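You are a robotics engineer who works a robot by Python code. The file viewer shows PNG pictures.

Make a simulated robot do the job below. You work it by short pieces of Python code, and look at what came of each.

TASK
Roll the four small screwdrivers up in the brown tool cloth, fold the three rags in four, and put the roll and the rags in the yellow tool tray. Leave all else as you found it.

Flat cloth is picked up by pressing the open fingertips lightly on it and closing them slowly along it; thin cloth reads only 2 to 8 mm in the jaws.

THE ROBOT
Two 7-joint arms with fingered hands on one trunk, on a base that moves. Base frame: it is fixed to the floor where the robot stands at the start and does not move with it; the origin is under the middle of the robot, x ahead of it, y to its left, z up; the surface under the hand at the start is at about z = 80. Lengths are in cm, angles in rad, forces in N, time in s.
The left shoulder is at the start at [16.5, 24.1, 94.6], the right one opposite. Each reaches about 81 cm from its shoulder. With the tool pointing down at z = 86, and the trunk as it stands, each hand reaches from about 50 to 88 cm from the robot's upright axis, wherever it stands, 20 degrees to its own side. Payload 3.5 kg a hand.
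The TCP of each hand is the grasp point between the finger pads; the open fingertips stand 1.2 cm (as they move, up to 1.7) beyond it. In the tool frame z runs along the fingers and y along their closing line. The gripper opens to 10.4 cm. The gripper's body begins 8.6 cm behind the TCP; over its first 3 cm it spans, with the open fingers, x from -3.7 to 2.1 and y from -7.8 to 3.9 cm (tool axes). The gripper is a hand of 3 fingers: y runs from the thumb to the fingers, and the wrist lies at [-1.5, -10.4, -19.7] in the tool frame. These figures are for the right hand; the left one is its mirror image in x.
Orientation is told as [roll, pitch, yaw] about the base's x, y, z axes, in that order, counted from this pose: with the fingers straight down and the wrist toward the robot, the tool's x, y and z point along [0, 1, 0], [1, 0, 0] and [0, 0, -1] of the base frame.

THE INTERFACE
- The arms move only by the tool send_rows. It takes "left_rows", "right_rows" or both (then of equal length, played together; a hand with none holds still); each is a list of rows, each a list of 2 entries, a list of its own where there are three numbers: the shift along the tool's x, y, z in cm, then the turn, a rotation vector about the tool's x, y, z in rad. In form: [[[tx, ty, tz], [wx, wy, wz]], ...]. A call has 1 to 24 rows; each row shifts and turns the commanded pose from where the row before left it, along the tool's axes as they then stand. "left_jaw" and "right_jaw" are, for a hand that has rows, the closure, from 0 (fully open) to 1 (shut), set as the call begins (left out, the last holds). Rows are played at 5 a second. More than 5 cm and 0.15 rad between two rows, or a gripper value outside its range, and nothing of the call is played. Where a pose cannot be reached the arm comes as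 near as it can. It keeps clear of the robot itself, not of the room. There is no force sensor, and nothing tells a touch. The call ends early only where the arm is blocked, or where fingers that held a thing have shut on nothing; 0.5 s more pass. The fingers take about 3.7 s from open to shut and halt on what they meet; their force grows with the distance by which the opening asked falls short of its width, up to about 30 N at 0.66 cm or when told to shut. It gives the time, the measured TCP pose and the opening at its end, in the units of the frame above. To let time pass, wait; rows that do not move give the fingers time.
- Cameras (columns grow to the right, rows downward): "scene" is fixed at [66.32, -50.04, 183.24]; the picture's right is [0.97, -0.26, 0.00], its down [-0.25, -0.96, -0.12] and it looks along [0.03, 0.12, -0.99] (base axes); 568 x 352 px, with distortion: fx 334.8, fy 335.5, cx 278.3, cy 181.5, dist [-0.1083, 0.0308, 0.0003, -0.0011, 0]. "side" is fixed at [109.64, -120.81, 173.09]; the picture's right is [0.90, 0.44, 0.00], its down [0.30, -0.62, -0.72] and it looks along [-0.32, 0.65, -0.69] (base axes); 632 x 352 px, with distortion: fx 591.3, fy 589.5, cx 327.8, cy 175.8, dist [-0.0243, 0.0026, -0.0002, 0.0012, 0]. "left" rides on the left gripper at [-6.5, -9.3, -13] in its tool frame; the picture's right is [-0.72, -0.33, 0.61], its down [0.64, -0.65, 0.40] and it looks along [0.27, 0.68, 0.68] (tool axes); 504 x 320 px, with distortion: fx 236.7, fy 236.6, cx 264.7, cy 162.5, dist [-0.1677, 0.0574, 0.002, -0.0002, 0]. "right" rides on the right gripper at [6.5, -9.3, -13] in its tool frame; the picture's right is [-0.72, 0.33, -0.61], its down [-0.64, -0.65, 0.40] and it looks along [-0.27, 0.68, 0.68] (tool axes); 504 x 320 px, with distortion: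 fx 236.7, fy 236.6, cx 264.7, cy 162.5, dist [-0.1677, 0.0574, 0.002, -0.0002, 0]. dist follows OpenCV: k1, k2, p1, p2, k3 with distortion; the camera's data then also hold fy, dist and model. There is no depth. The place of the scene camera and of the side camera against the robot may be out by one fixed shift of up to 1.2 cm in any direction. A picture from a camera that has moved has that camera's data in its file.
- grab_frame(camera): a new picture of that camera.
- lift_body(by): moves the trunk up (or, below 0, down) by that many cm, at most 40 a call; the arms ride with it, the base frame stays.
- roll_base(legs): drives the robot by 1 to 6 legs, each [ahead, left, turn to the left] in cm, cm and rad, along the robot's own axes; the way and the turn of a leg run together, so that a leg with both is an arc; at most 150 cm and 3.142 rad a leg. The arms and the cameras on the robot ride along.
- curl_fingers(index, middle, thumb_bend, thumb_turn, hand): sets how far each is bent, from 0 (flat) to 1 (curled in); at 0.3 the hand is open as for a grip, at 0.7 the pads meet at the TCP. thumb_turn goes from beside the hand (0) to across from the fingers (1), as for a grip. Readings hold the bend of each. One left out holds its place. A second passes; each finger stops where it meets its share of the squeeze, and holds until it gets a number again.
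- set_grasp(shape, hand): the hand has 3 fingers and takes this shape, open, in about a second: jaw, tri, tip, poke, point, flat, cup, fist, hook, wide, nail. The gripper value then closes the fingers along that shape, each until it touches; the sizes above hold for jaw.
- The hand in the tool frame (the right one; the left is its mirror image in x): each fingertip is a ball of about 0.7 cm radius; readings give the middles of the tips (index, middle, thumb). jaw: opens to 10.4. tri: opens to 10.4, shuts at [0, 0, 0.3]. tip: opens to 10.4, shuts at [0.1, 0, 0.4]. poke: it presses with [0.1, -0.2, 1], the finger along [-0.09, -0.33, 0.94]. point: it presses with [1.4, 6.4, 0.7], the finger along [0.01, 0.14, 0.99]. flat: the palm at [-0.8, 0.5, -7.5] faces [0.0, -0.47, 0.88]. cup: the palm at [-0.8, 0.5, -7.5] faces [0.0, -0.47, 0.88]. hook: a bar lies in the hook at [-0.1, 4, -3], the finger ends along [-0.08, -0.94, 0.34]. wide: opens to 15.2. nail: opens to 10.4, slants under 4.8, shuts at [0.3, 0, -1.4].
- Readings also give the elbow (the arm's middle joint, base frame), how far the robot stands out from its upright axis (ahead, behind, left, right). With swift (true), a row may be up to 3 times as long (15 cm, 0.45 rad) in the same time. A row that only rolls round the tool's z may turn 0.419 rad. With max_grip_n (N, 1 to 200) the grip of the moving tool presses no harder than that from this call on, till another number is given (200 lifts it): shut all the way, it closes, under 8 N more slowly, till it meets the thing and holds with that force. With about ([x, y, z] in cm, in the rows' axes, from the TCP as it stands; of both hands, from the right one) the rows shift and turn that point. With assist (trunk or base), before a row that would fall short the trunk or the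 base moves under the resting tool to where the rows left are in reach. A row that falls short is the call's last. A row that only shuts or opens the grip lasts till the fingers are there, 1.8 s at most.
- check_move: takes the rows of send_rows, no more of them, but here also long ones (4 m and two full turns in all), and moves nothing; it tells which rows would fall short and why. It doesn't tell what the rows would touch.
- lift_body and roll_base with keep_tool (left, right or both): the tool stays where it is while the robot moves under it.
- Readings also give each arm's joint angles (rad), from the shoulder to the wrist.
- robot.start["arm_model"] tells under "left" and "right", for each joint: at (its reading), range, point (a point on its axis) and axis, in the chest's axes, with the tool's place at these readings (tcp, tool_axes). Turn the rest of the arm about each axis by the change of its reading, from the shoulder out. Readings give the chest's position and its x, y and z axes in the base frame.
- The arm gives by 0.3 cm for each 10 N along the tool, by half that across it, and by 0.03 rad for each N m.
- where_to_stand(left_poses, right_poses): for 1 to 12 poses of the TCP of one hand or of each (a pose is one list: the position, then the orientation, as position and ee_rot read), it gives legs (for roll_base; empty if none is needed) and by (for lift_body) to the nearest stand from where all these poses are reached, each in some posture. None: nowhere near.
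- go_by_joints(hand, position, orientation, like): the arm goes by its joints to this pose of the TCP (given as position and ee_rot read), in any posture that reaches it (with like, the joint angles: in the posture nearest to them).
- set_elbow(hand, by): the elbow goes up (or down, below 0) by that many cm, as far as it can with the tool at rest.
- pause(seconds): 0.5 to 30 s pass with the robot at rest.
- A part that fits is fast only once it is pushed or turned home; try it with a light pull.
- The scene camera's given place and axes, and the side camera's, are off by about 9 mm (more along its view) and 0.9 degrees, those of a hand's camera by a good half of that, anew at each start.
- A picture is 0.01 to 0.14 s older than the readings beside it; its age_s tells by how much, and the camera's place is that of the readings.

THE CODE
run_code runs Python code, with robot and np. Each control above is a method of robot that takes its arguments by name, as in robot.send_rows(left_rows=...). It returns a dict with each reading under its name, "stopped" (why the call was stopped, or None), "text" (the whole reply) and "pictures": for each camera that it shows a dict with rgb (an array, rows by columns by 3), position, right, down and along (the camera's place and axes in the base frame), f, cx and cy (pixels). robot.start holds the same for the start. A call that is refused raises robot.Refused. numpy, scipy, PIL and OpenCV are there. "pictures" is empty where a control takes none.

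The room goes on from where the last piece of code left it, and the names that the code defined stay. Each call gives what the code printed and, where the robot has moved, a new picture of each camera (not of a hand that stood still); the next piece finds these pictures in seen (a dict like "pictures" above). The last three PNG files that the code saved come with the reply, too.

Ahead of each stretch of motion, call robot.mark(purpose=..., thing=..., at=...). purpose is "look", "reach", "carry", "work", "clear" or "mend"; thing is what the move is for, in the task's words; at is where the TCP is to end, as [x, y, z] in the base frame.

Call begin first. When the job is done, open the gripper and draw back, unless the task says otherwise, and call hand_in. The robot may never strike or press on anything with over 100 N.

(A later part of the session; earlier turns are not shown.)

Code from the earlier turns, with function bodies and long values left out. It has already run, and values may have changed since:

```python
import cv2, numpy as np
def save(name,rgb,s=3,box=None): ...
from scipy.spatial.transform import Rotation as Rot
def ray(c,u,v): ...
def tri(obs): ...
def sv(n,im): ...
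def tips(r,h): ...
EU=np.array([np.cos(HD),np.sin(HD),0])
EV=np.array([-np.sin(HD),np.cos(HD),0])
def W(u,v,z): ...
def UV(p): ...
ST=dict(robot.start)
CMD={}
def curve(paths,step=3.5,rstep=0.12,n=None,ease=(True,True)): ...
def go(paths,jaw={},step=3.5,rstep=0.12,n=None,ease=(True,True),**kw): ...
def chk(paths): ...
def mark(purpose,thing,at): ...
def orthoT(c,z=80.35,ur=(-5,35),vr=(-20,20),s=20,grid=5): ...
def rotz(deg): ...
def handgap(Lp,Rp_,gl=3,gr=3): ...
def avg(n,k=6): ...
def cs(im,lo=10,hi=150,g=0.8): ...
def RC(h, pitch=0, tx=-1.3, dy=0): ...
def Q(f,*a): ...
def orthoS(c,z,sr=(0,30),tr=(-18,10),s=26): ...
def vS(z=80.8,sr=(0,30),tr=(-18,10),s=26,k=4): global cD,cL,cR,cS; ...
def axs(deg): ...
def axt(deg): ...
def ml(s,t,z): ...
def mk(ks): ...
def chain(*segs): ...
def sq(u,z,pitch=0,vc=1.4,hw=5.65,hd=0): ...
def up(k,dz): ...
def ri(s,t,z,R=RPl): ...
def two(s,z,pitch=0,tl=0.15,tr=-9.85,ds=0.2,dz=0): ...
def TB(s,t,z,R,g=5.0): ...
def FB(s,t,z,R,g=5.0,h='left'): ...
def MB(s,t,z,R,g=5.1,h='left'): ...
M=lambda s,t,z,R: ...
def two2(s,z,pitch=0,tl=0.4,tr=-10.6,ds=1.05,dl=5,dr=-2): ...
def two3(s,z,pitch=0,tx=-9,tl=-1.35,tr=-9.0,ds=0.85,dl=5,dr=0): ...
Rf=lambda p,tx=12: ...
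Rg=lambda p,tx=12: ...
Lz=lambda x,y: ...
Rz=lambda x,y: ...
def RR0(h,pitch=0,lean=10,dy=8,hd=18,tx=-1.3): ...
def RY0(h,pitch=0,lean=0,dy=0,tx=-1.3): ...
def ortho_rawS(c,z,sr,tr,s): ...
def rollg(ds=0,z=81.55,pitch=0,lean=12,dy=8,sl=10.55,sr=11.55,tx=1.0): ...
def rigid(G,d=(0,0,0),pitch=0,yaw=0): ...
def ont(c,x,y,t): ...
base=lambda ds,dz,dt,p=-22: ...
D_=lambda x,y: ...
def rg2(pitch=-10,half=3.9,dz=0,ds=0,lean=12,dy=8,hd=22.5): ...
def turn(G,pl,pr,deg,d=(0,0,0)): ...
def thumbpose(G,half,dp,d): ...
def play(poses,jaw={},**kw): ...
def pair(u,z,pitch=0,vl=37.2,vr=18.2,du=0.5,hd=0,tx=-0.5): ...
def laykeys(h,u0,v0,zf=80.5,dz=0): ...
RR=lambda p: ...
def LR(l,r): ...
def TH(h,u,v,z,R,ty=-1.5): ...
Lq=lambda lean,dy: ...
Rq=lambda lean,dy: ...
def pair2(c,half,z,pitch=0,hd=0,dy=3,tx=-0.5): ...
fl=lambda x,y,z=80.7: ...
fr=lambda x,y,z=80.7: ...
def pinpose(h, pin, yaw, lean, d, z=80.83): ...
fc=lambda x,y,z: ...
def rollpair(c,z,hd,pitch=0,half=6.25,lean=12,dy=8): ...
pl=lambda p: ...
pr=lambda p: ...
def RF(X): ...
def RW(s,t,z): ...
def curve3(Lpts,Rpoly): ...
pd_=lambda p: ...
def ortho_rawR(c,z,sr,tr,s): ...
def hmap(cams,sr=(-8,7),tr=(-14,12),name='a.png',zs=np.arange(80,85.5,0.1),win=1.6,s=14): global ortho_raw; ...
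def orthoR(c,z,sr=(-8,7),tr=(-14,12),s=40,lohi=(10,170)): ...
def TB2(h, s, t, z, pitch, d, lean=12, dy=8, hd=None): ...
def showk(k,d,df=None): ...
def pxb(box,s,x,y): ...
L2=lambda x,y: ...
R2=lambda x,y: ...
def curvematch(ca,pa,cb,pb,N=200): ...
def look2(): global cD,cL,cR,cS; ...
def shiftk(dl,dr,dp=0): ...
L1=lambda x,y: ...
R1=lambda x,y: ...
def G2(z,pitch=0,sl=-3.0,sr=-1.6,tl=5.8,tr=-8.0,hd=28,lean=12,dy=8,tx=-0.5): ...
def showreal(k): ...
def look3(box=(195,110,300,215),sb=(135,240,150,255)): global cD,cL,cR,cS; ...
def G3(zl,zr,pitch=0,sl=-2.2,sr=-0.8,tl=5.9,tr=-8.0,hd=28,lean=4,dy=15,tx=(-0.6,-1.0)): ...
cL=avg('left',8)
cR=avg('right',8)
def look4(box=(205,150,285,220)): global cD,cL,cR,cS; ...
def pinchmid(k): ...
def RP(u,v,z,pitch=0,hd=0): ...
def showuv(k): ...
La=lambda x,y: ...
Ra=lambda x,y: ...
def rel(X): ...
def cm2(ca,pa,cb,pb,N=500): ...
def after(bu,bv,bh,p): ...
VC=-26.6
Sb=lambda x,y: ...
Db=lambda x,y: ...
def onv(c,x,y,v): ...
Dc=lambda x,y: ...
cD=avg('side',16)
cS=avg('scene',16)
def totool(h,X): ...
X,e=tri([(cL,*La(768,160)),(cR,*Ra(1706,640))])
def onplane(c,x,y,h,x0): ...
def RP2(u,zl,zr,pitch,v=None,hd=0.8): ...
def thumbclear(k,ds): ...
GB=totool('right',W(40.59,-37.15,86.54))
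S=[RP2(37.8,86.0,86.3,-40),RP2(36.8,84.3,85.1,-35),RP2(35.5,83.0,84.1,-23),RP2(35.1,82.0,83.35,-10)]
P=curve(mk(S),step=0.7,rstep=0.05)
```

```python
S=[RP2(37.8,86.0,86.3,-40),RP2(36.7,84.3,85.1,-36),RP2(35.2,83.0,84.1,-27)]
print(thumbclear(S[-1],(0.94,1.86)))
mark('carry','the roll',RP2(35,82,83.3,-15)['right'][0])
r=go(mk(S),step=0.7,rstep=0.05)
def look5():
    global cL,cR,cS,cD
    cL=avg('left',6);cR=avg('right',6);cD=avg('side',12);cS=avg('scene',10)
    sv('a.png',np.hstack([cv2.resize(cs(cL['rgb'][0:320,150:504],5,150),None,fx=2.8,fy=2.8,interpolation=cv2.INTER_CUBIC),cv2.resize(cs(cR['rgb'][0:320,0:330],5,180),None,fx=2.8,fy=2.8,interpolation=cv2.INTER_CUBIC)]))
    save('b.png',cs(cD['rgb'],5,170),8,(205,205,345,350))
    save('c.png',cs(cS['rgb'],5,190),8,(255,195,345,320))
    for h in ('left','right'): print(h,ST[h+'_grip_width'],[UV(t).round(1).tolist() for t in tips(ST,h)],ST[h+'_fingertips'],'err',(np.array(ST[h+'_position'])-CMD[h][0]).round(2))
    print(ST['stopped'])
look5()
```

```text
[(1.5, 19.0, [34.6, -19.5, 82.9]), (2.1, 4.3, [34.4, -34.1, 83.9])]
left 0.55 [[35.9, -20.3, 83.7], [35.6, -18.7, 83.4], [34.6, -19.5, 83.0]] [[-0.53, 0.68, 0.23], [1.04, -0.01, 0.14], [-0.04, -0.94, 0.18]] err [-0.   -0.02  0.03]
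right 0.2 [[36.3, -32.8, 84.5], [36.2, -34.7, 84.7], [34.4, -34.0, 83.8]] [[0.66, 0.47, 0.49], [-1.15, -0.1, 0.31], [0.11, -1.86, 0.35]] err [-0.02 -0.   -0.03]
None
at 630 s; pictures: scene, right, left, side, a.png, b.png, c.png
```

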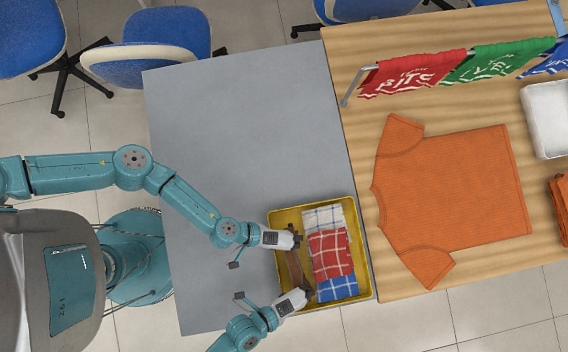

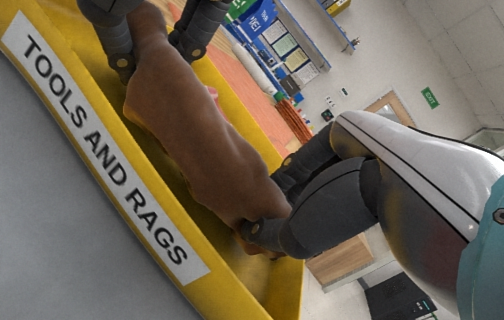

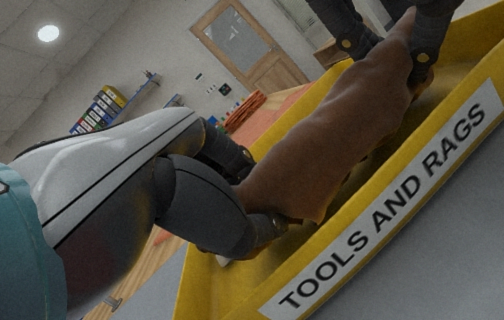

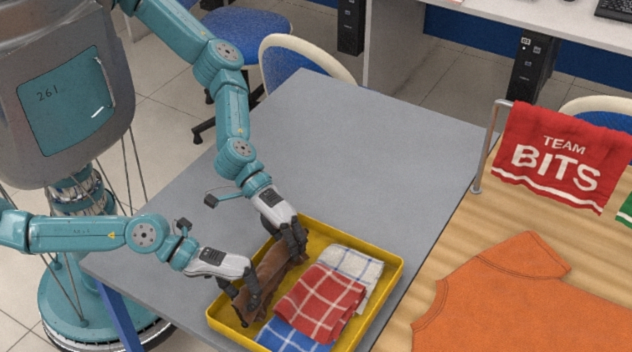

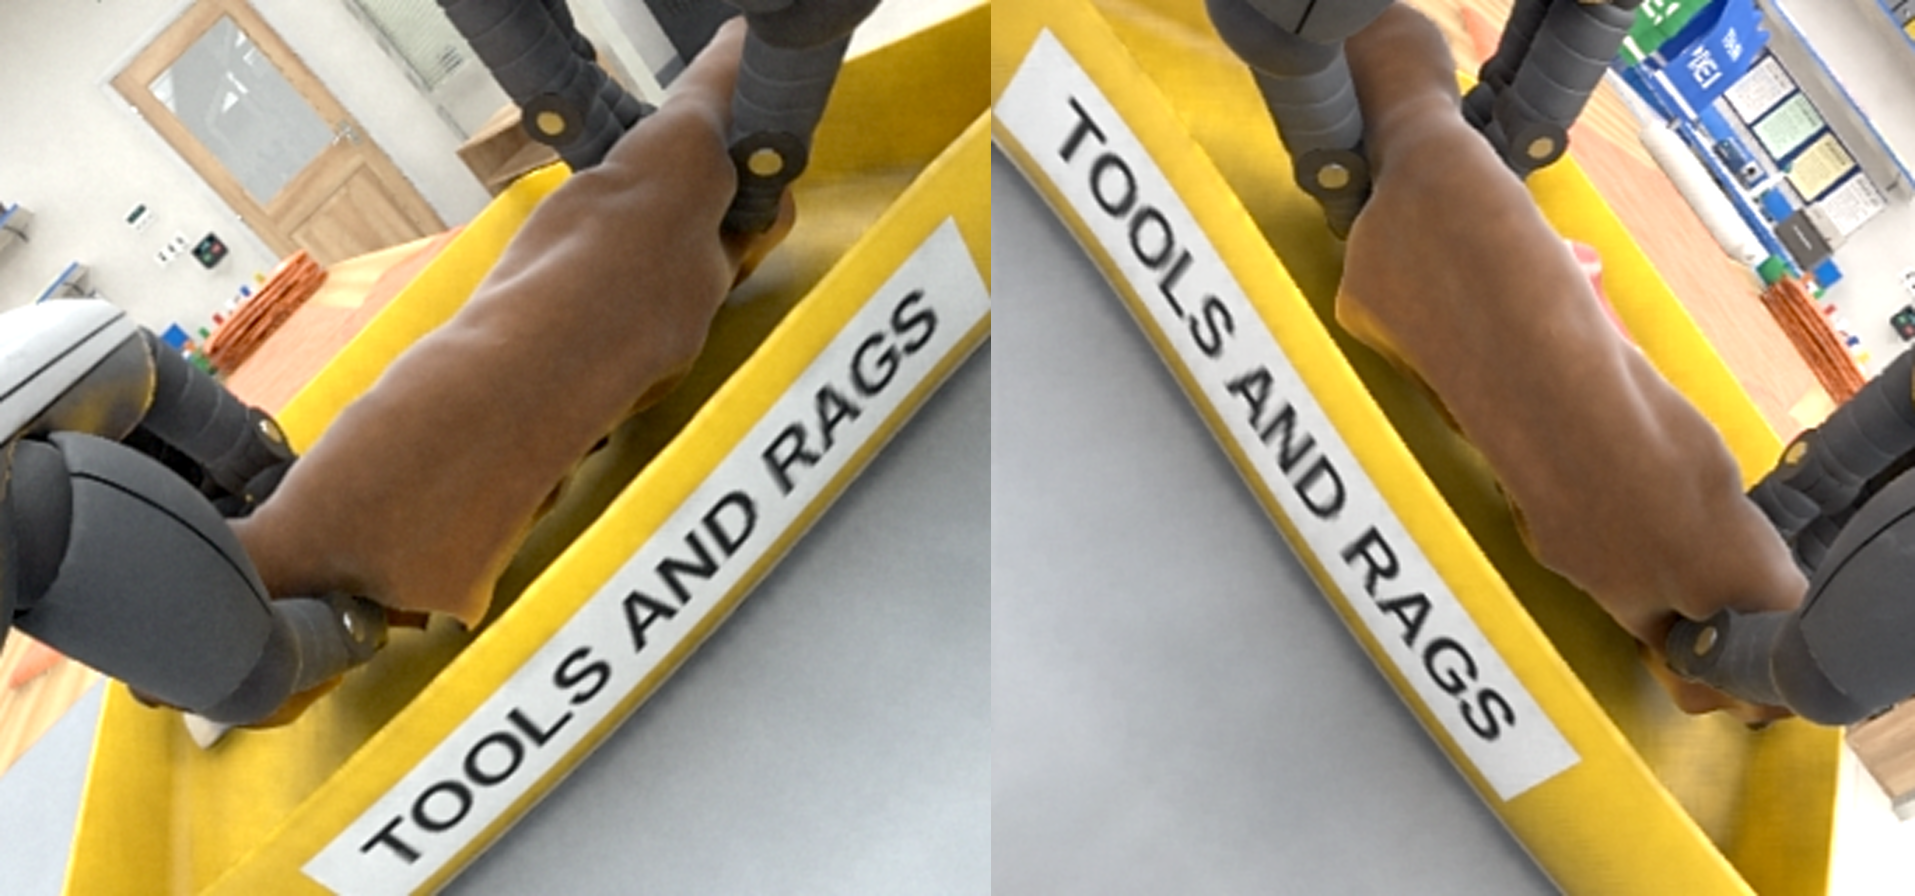

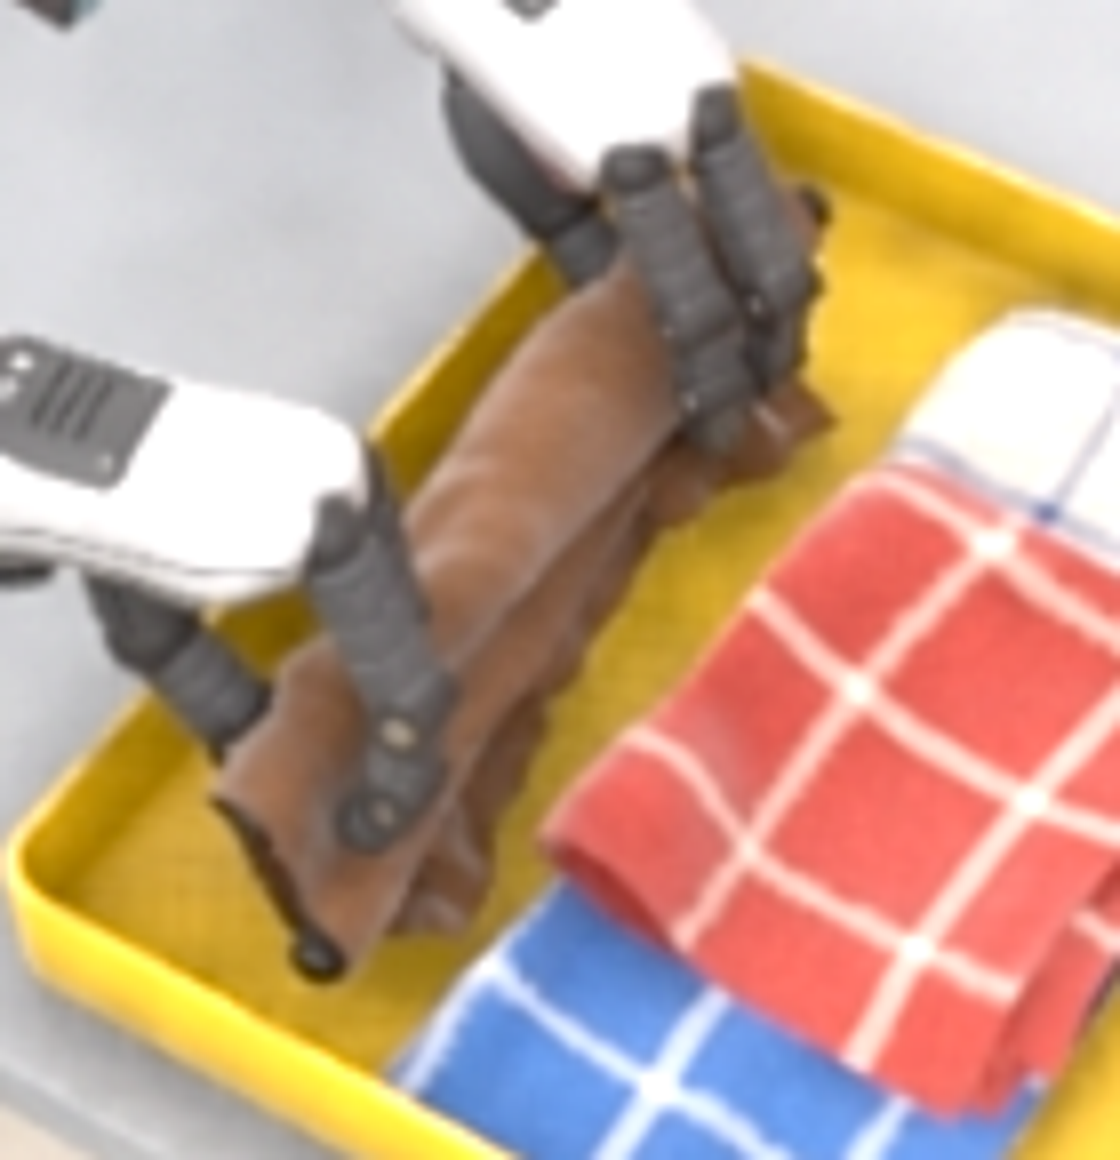

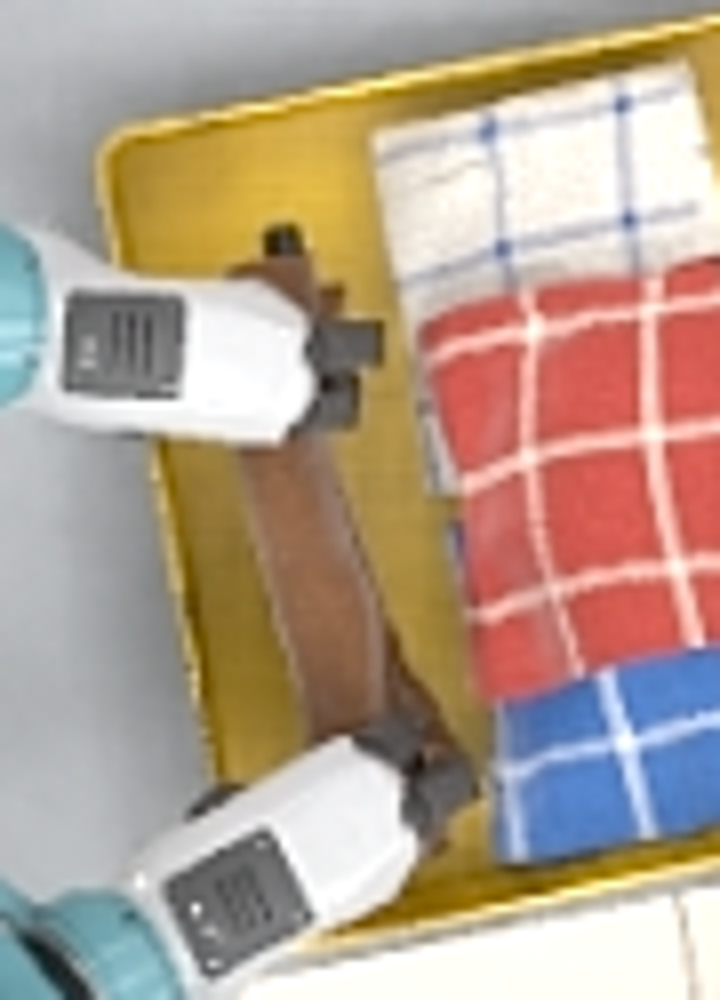

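```python
kF=RP2(35.3,81.6,83.1,-17)
for d in (0.94,2.2,2.6): print(d,thumbclear(kF,(d,max(d,1.86))))
print(UV(kF['right'][0]+kF['right'][1]@GB).round(1))
r=go(mk([kF]),step=0.5,rstep=0.05)
look5()
```

```text
0.94 [(1.4, 19.0, [34.7, -19.5, 81.6]), (2.1, 4.2, [34.5, -34.1, 83.0])]
2.2 [(0.4, 19.2, [33.6, -19.2, 81.2]), (1.8, 4.1, [34.2, -34.2, 83.0])]
2.6 [(0.1, 19.3, [33.2, -19.1, 81.0]), (1.5, 4.0, [33.8, -34.3, 82.8])]
[ 36.5 -37.3  81.9]
left 0.55 [[36.1, -20.4, 82.1], [35.8, -18.7, 81.8], [34.7, -19.6, 81.6]] [[-0.53, 0.68, 0.23], [1.04, -0.01, 0.14], [-0.04, -0.94, 0.18]] err [-0.01 -0.04 -0.03]
right 0.2 [[36.5, -32.7, 83.4], [36.4, -34.6, 83.6], [34.5, -34.0, 82.9]] [[0.66, 0.47, 0.49], [-1.15, -0.1, 0.31], [0.11, -1.86, 0.35]] err [-0.    0.01 -0.01]
None
at 632 s; pictures: scene, right, left, side, a.png, b.png, c.png
```

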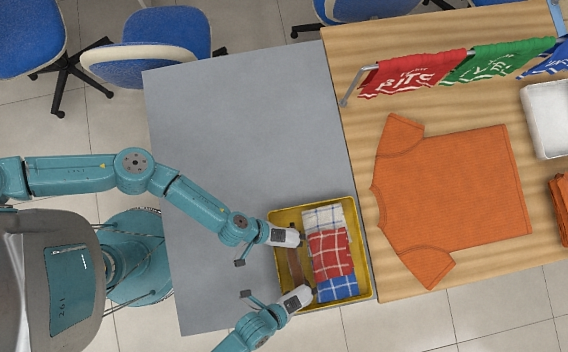

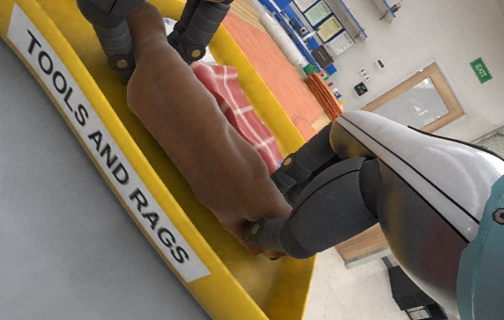

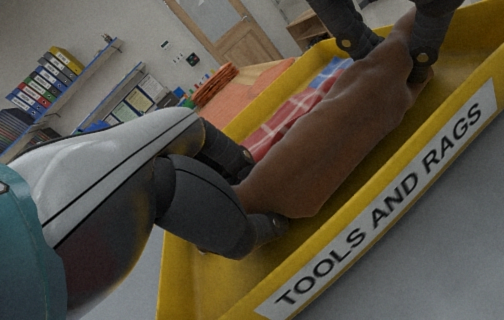

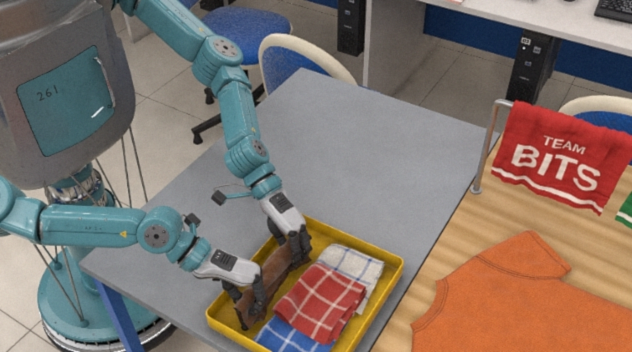

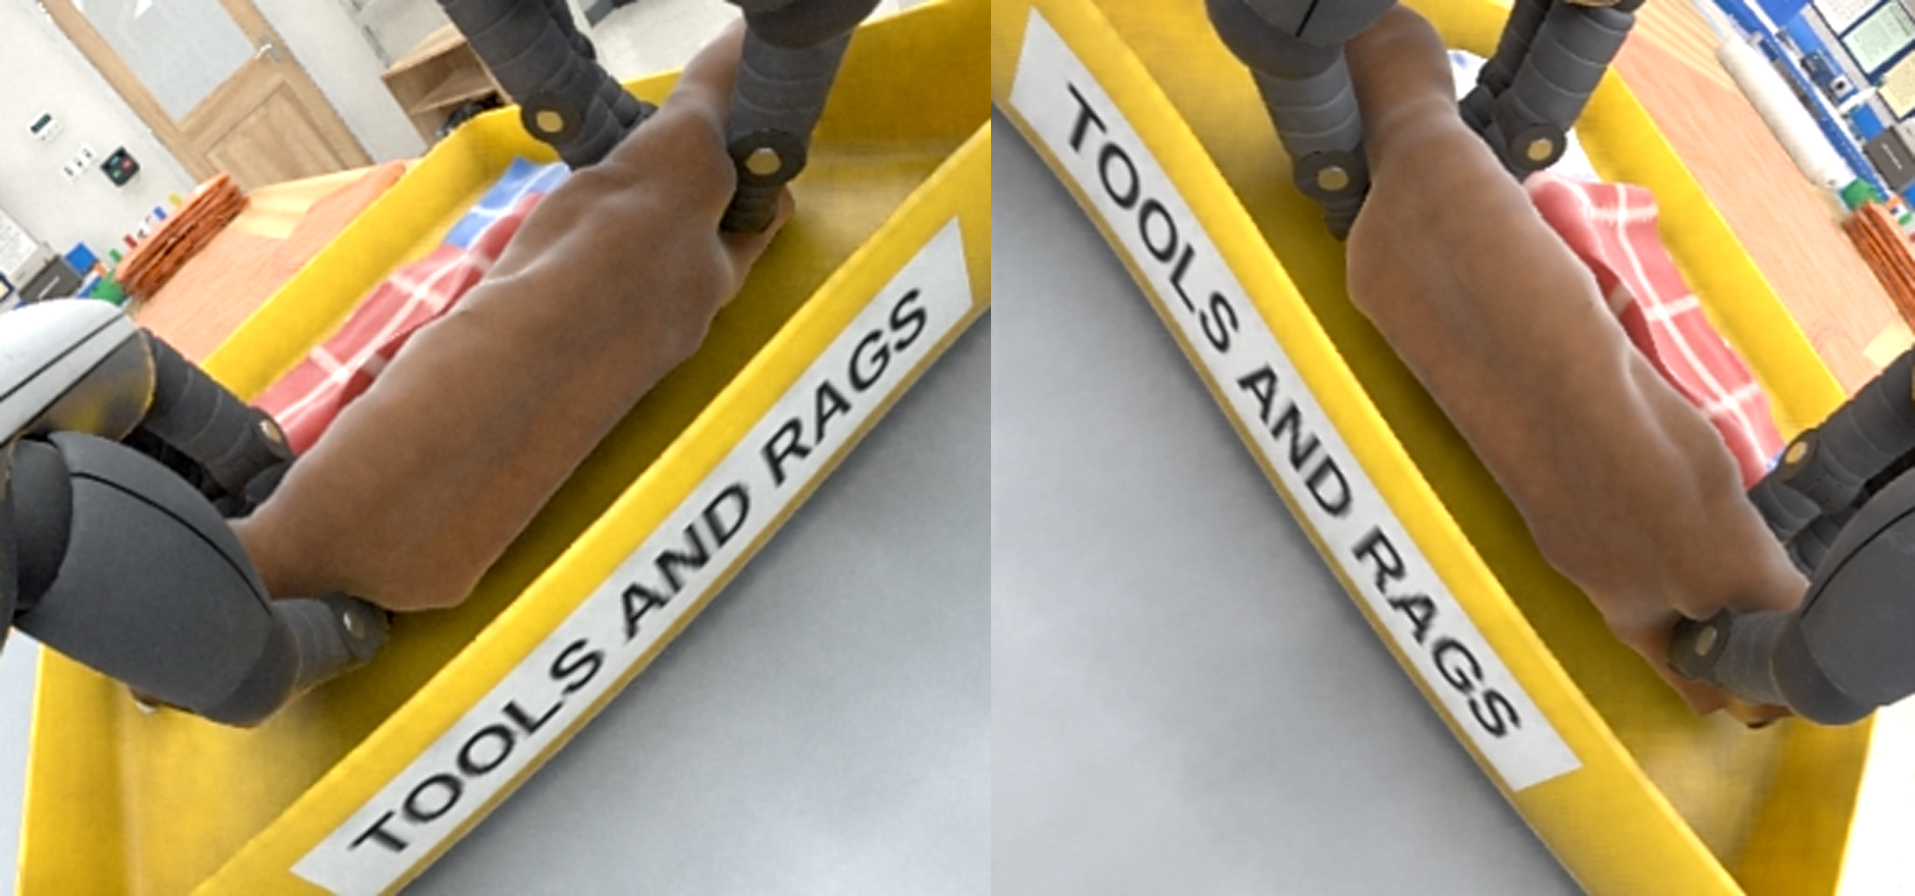

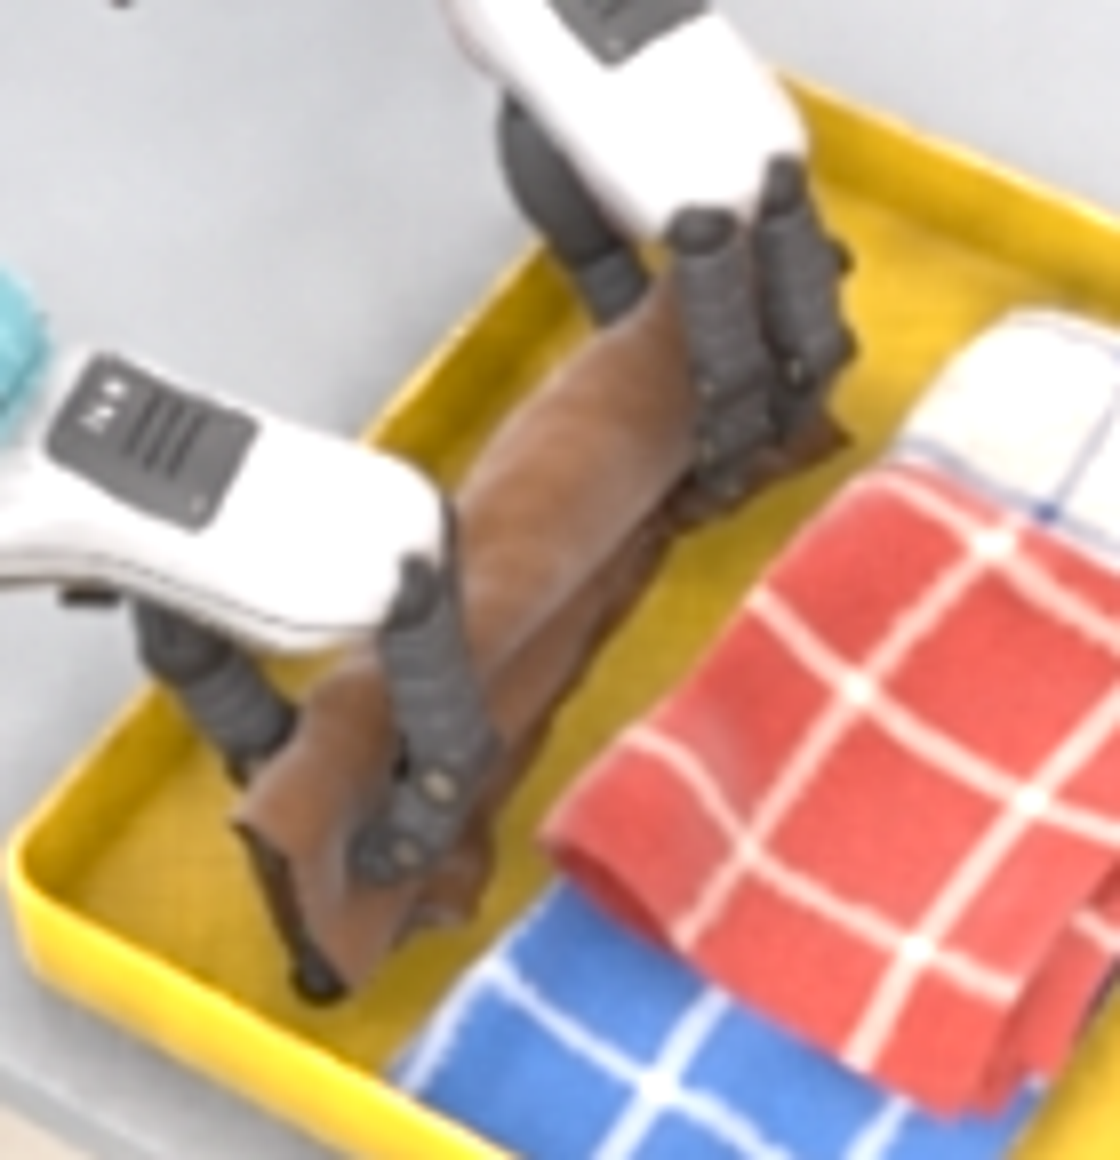

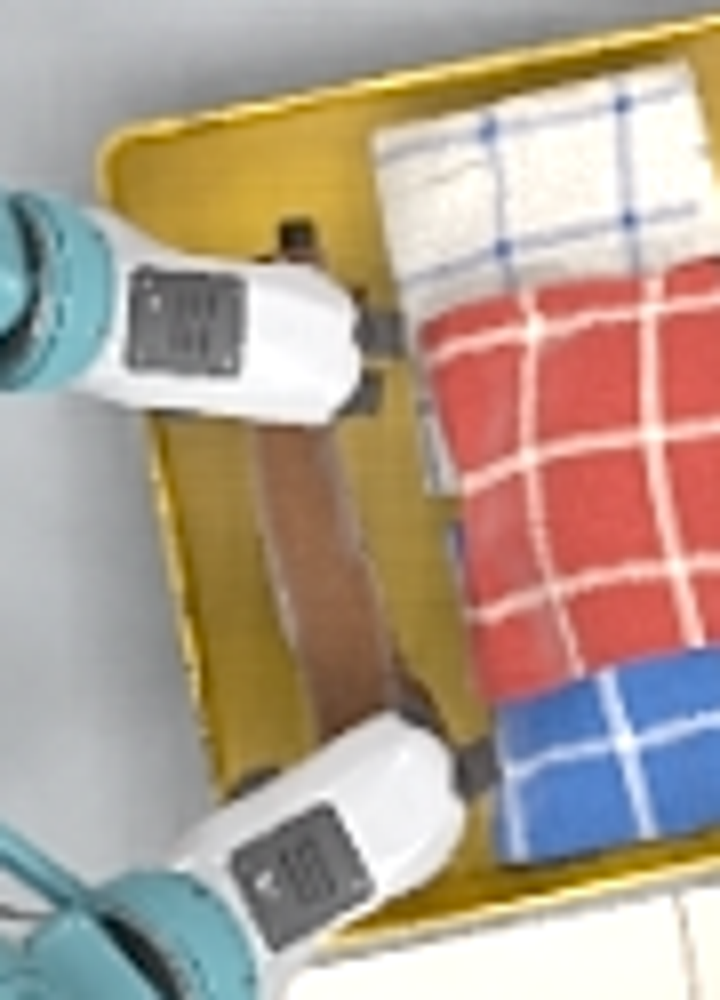

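```python
kO={'left':(CMD['left'][0]+EU*0.45+np.array([0,0,0.3]),CMD['left'][1]),'right':(CMD['right'][0]-EU*0.1+np.array([0,0,-0.2]),CMD['right'][1])}
print(thumbclear(kO,(2.4,2.5)))
P=curve(mk([kO]),n=4,ease=(False,False))
for h in P: P[h]=P[h]+[P[h][-1]]*2
mark('clear','the roll',kO['right'][0])
r=play(P,{'left':0.68,'right':0.66})
look5()
```

```text
[(0.8, 19.3, [33.8, -19.2, 81.4]), (1.4, 4.0, [33.8, -34.3, 82.7])]
left 3.45 [[38.1, -20.9, 82.8], [38.6, -19.2, 82.7], [33.6, -19.2, 81.4]] [[-0.68, 2.37, 0.4], [1.13, 2.48, 0.43], [0.0, -2.61, 0.22]] err [-0.06 -0.04  0.04]
right 3.54 [[38.3, -32.2, 83.7], [38.7, -33.8, 83.9], [33.7, -34.2, 82.6]] [[0.59, 2.53, 0.45], [-1.05, 2.48, 0.44], [0.05, -2.57, 0.27]] err [-0.01  0.01 -0.03]
None
at 634 s; pictures: scene, right, left, side, a.png, b.png, c.png
```

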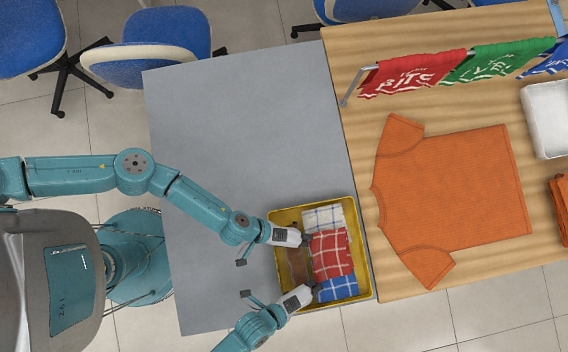

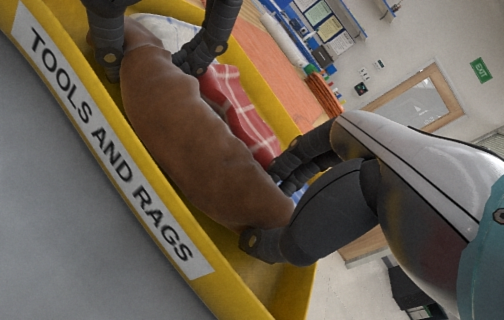

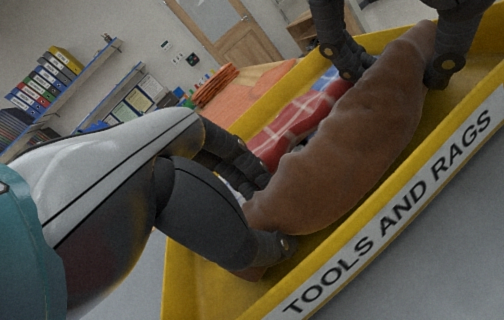

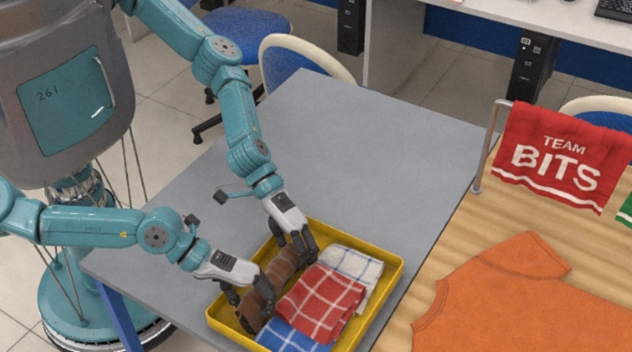

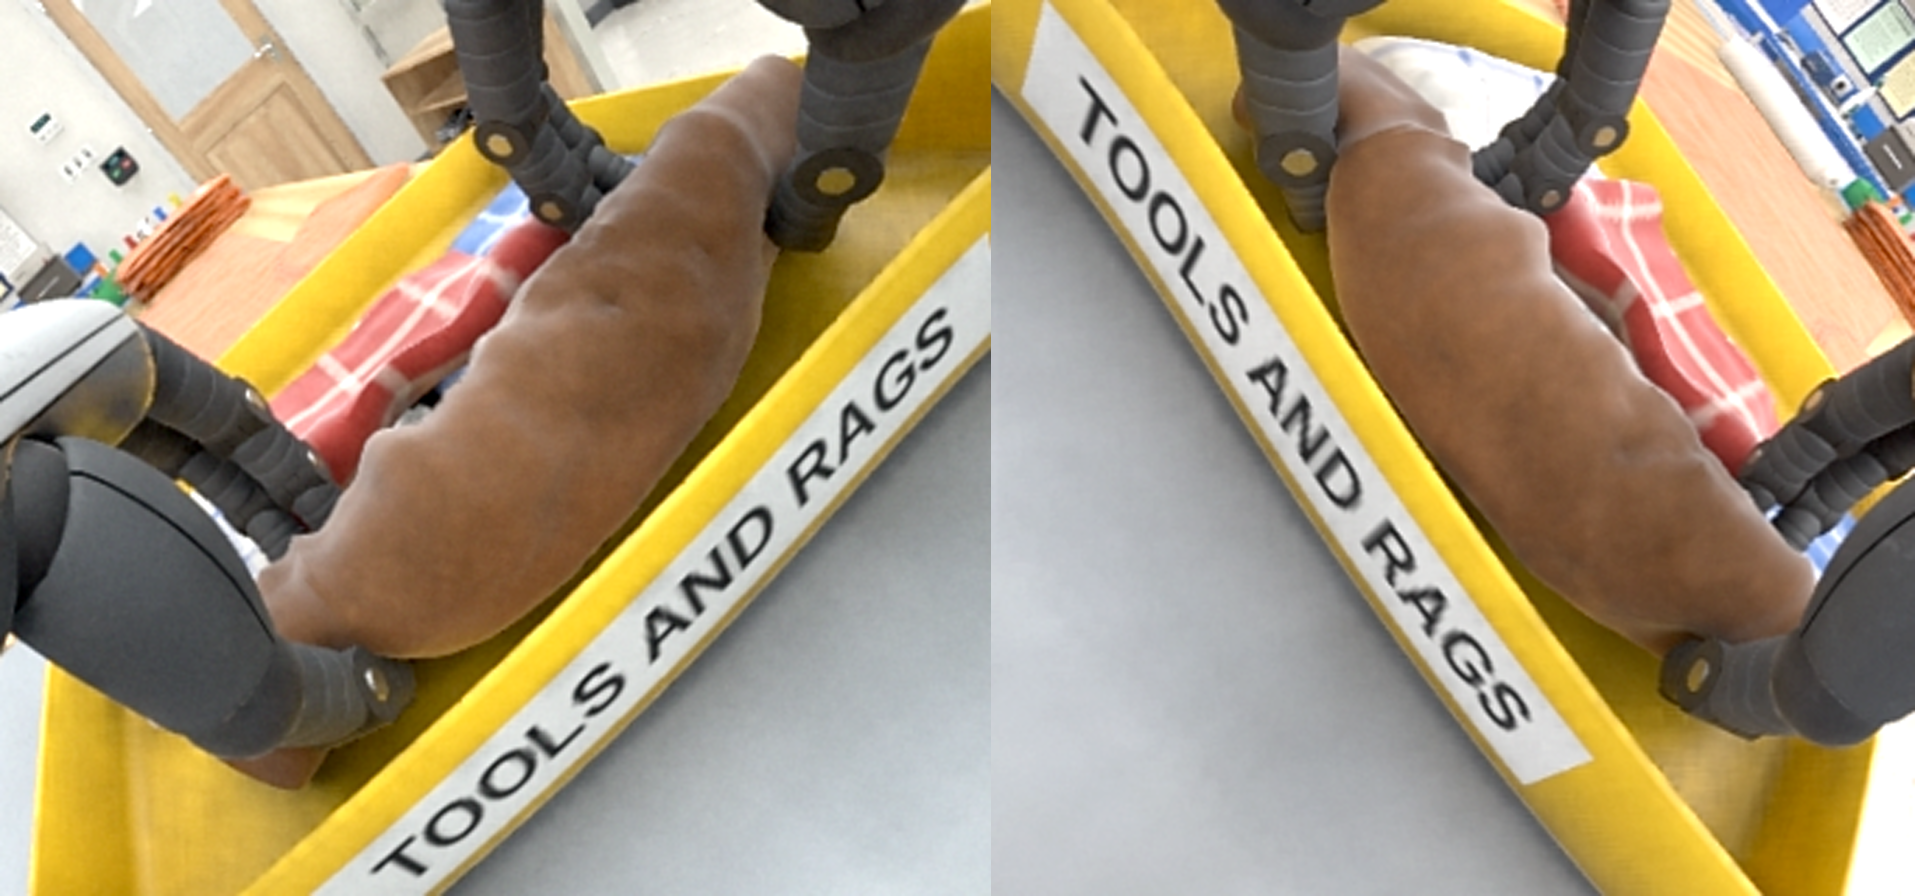

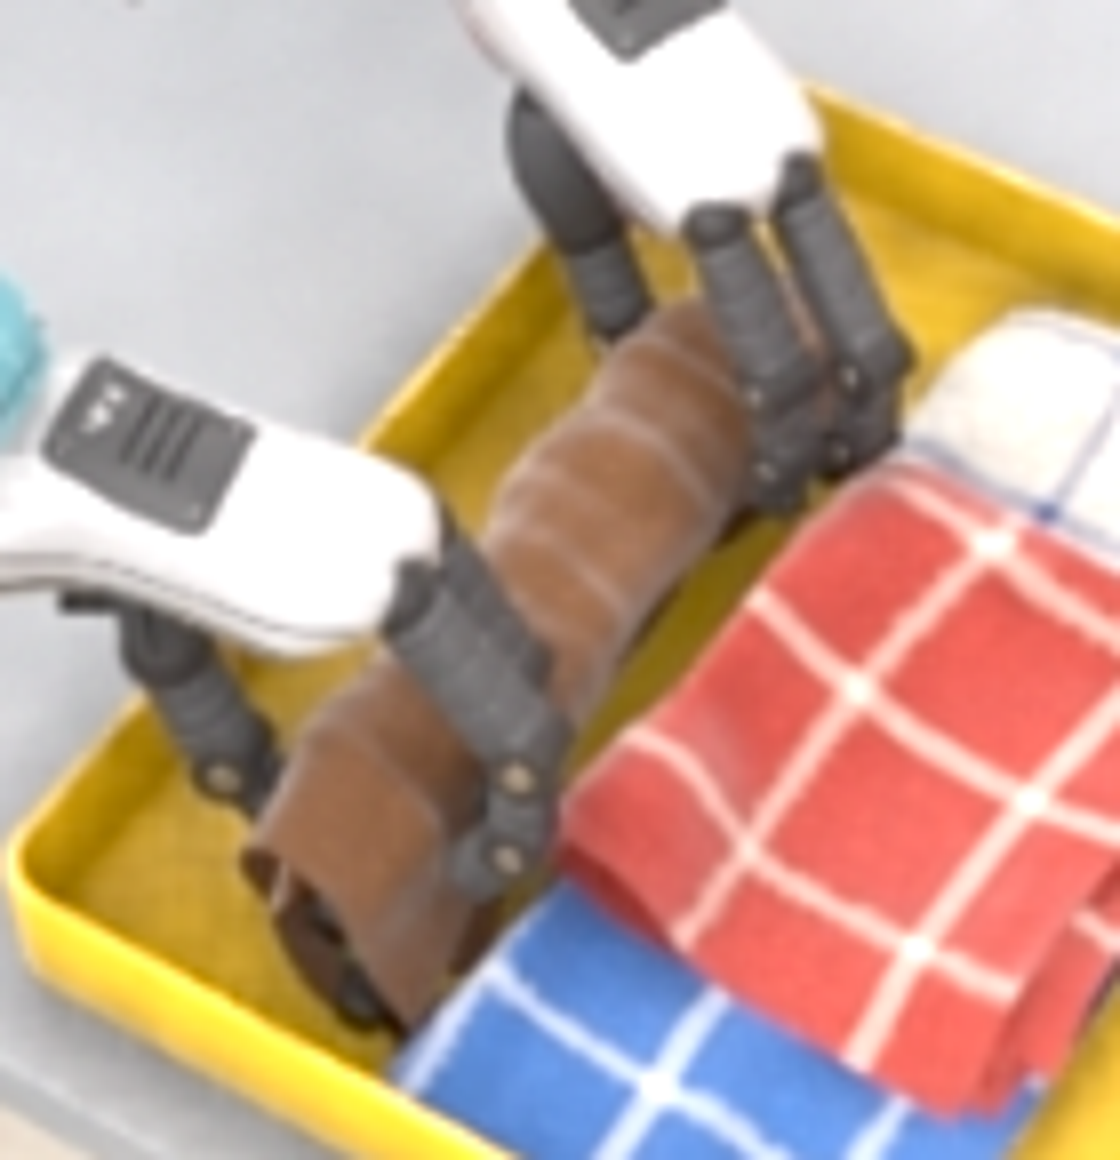

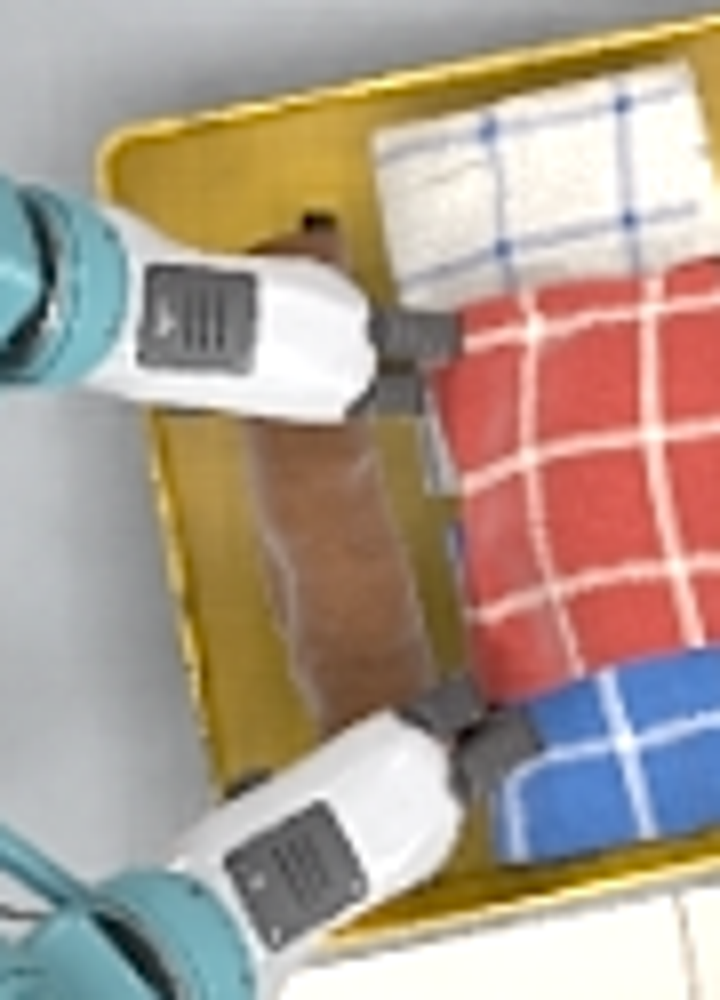

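```python
G1={h:CMD[h] for h in ('left','right')}
def Wk(du,dz,dp,dzr=None):
    return {h:(G1[h][0]+EU*du+np.array([0,0,dz if h=='left' or dzr is None else dzr]),Rot.from_rotvec(EV*np.radians(dp)).as_matrix()@G1[h][1]) for h in G1}
ks=[Wk(-0.4,0.7,5,0.5),Wk(-0.65,2.0,8,1.6),Wk(-0.8,4.5,8,3.8),Wk(-3,10,6,8.6)]
P=chain((mk(ks[:1]),dict(n=3,ease=(False,False))),(mk(ks[1:]),dict(step=1.0,rstep=0.05,ease=(False,True))))
for i in range(len(P['left'])):
    d=min(2.55+1.4*(0.2*(i+1)+0.2),3.25);k={h:P[h][i] for h in P}
    if i<8: print(i,thumbclear(k,(d,d)),[UV(k[h][0]+k[h][1]@np.array([0,d,.4])).round(1).tolist() for h in k])
ok='every row' in chk(P)['text'];print(len(P['left']),min(handgap(a,b,3,3)[0] for a,b in zip(P['left'],P['right'])))
```

```text
0 [(0.3, 19.4, [33.0, -19.0, 81.5]), (0.9, 3.8, [33.1, -34.5, 82.8])] [[38.9, -20.4, 83.1], [38.9, -32.6, 84.1]]
1 [(0.2, 19.4, [32.7, -19.0, 81.8]), (0.9, 3.8, [32.8, -34.5, 83.0])] [[38.9, -20.4, 83.3], [38.9, -32.5, 84.2]]
2 [(0.2, 19.4, [32.5, -19.0, 82.1]), (1.0, 3.8, [32.6, -34.5, 83.2])] [[38.8, -20.4, 83.4], [38.7, -32.5, 84.3]]
3 [(0.7, 19.4, [32.3, -19.0, 83.1]), (1.5, 4.0, [32.4, -34.5, 84.1])] [[38.6, -20.4, 84.2], [38.6, -32.5, 84.9]]
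4 [(1.3, 19.4, [32.2, -19.0, 84.1]), (1.9, 4.1, [32.3, -34.5, 84.9])] [[38.5, -20.4, 85.1], [38.5, -32.5, 85.7]]
5 [(1.8, 19.5, [32.2, -19.0, 85.0]), (2.4, 4.4, [32.3, -34.5, 85.7])] [[38.4, -20.4, 86.0], [38.4, -32.5, 86.5]]
6 [(2.4, 19.6, [32.1, -19.0, 85.9]), (2.9, 4.8, [32.2, -34.5, 86.5])] [[38.4, -20.4, 86.9], [38.4, -32.5, 87.3]]
7 [(3.0, 19.7, [32.0, -19.0, 86.8]), (3.5, 5.2, [32.1, -34.5, 87.3])] [[38.3, -20.4, 87.8], [38.2, -32.5, 88.1]]
every row is in reach
left fingertips at the last pose, as now bent (base frame): [[69.4, -59.3, 92.6], [70.0, -57.8, 92.4], [65.0, -57.3, 91.6]]
right fingertips at the last pose, as now bent (base frame): [[68.4, -70.7, 92.2], [68.8, -72.4, 92.3], [63.6, -72.4, 91.4]]
15 2.6
at 634 s; pictures: scene, side
```

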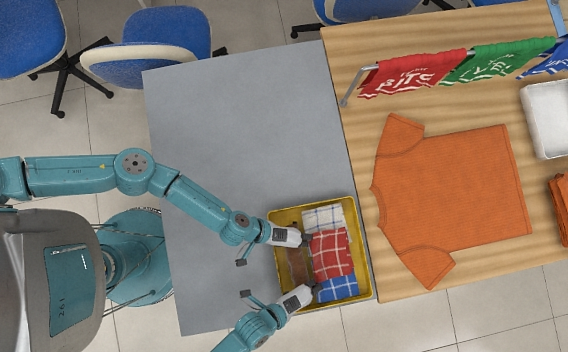

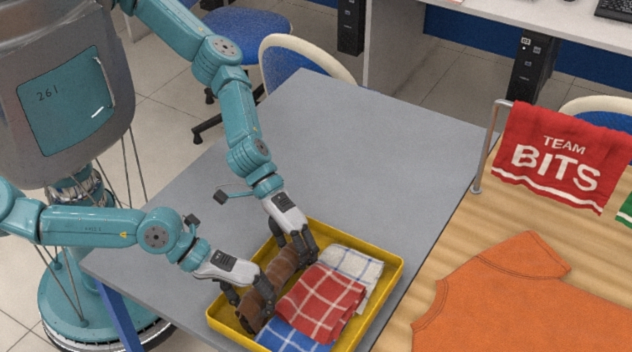

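```python
mark('clear','the roll',ks[-1]['right'][0])
r=play(P,{'left':0.585,'right':0.575})
look5()
sv('c.png',np.hstack([orthoT(cS,82.5,(26,57),(-43,-7)),orthoT(cD,82.5,(26,57),(-43,-7))]))
```

```text
left 4.32 [[35.5, -20.8, 92.7], [36.0, -19.1, 92.6], [30.1, -19.0, 91.5]] [[-0.61, 2.82, 0.37], [1.19, 2.87, 0.37], [-0.01, -3.02, 0.32]] err [-0.06  0.04  0.05]
right 4.23 [[35.6, -32.1, 92.3], [36.1, -33.6, 92.4], [30.2, -34.4, 91.4]] [[0.57, 2.91, 0.38], [-1.08, 2.92, 0.39], [-0.01, -2.96, 0.36]] err [-0.08  0.02  0.06]
None
at 637 s; pictures: scene, right, left, side, a.png, b.png, c.png
```

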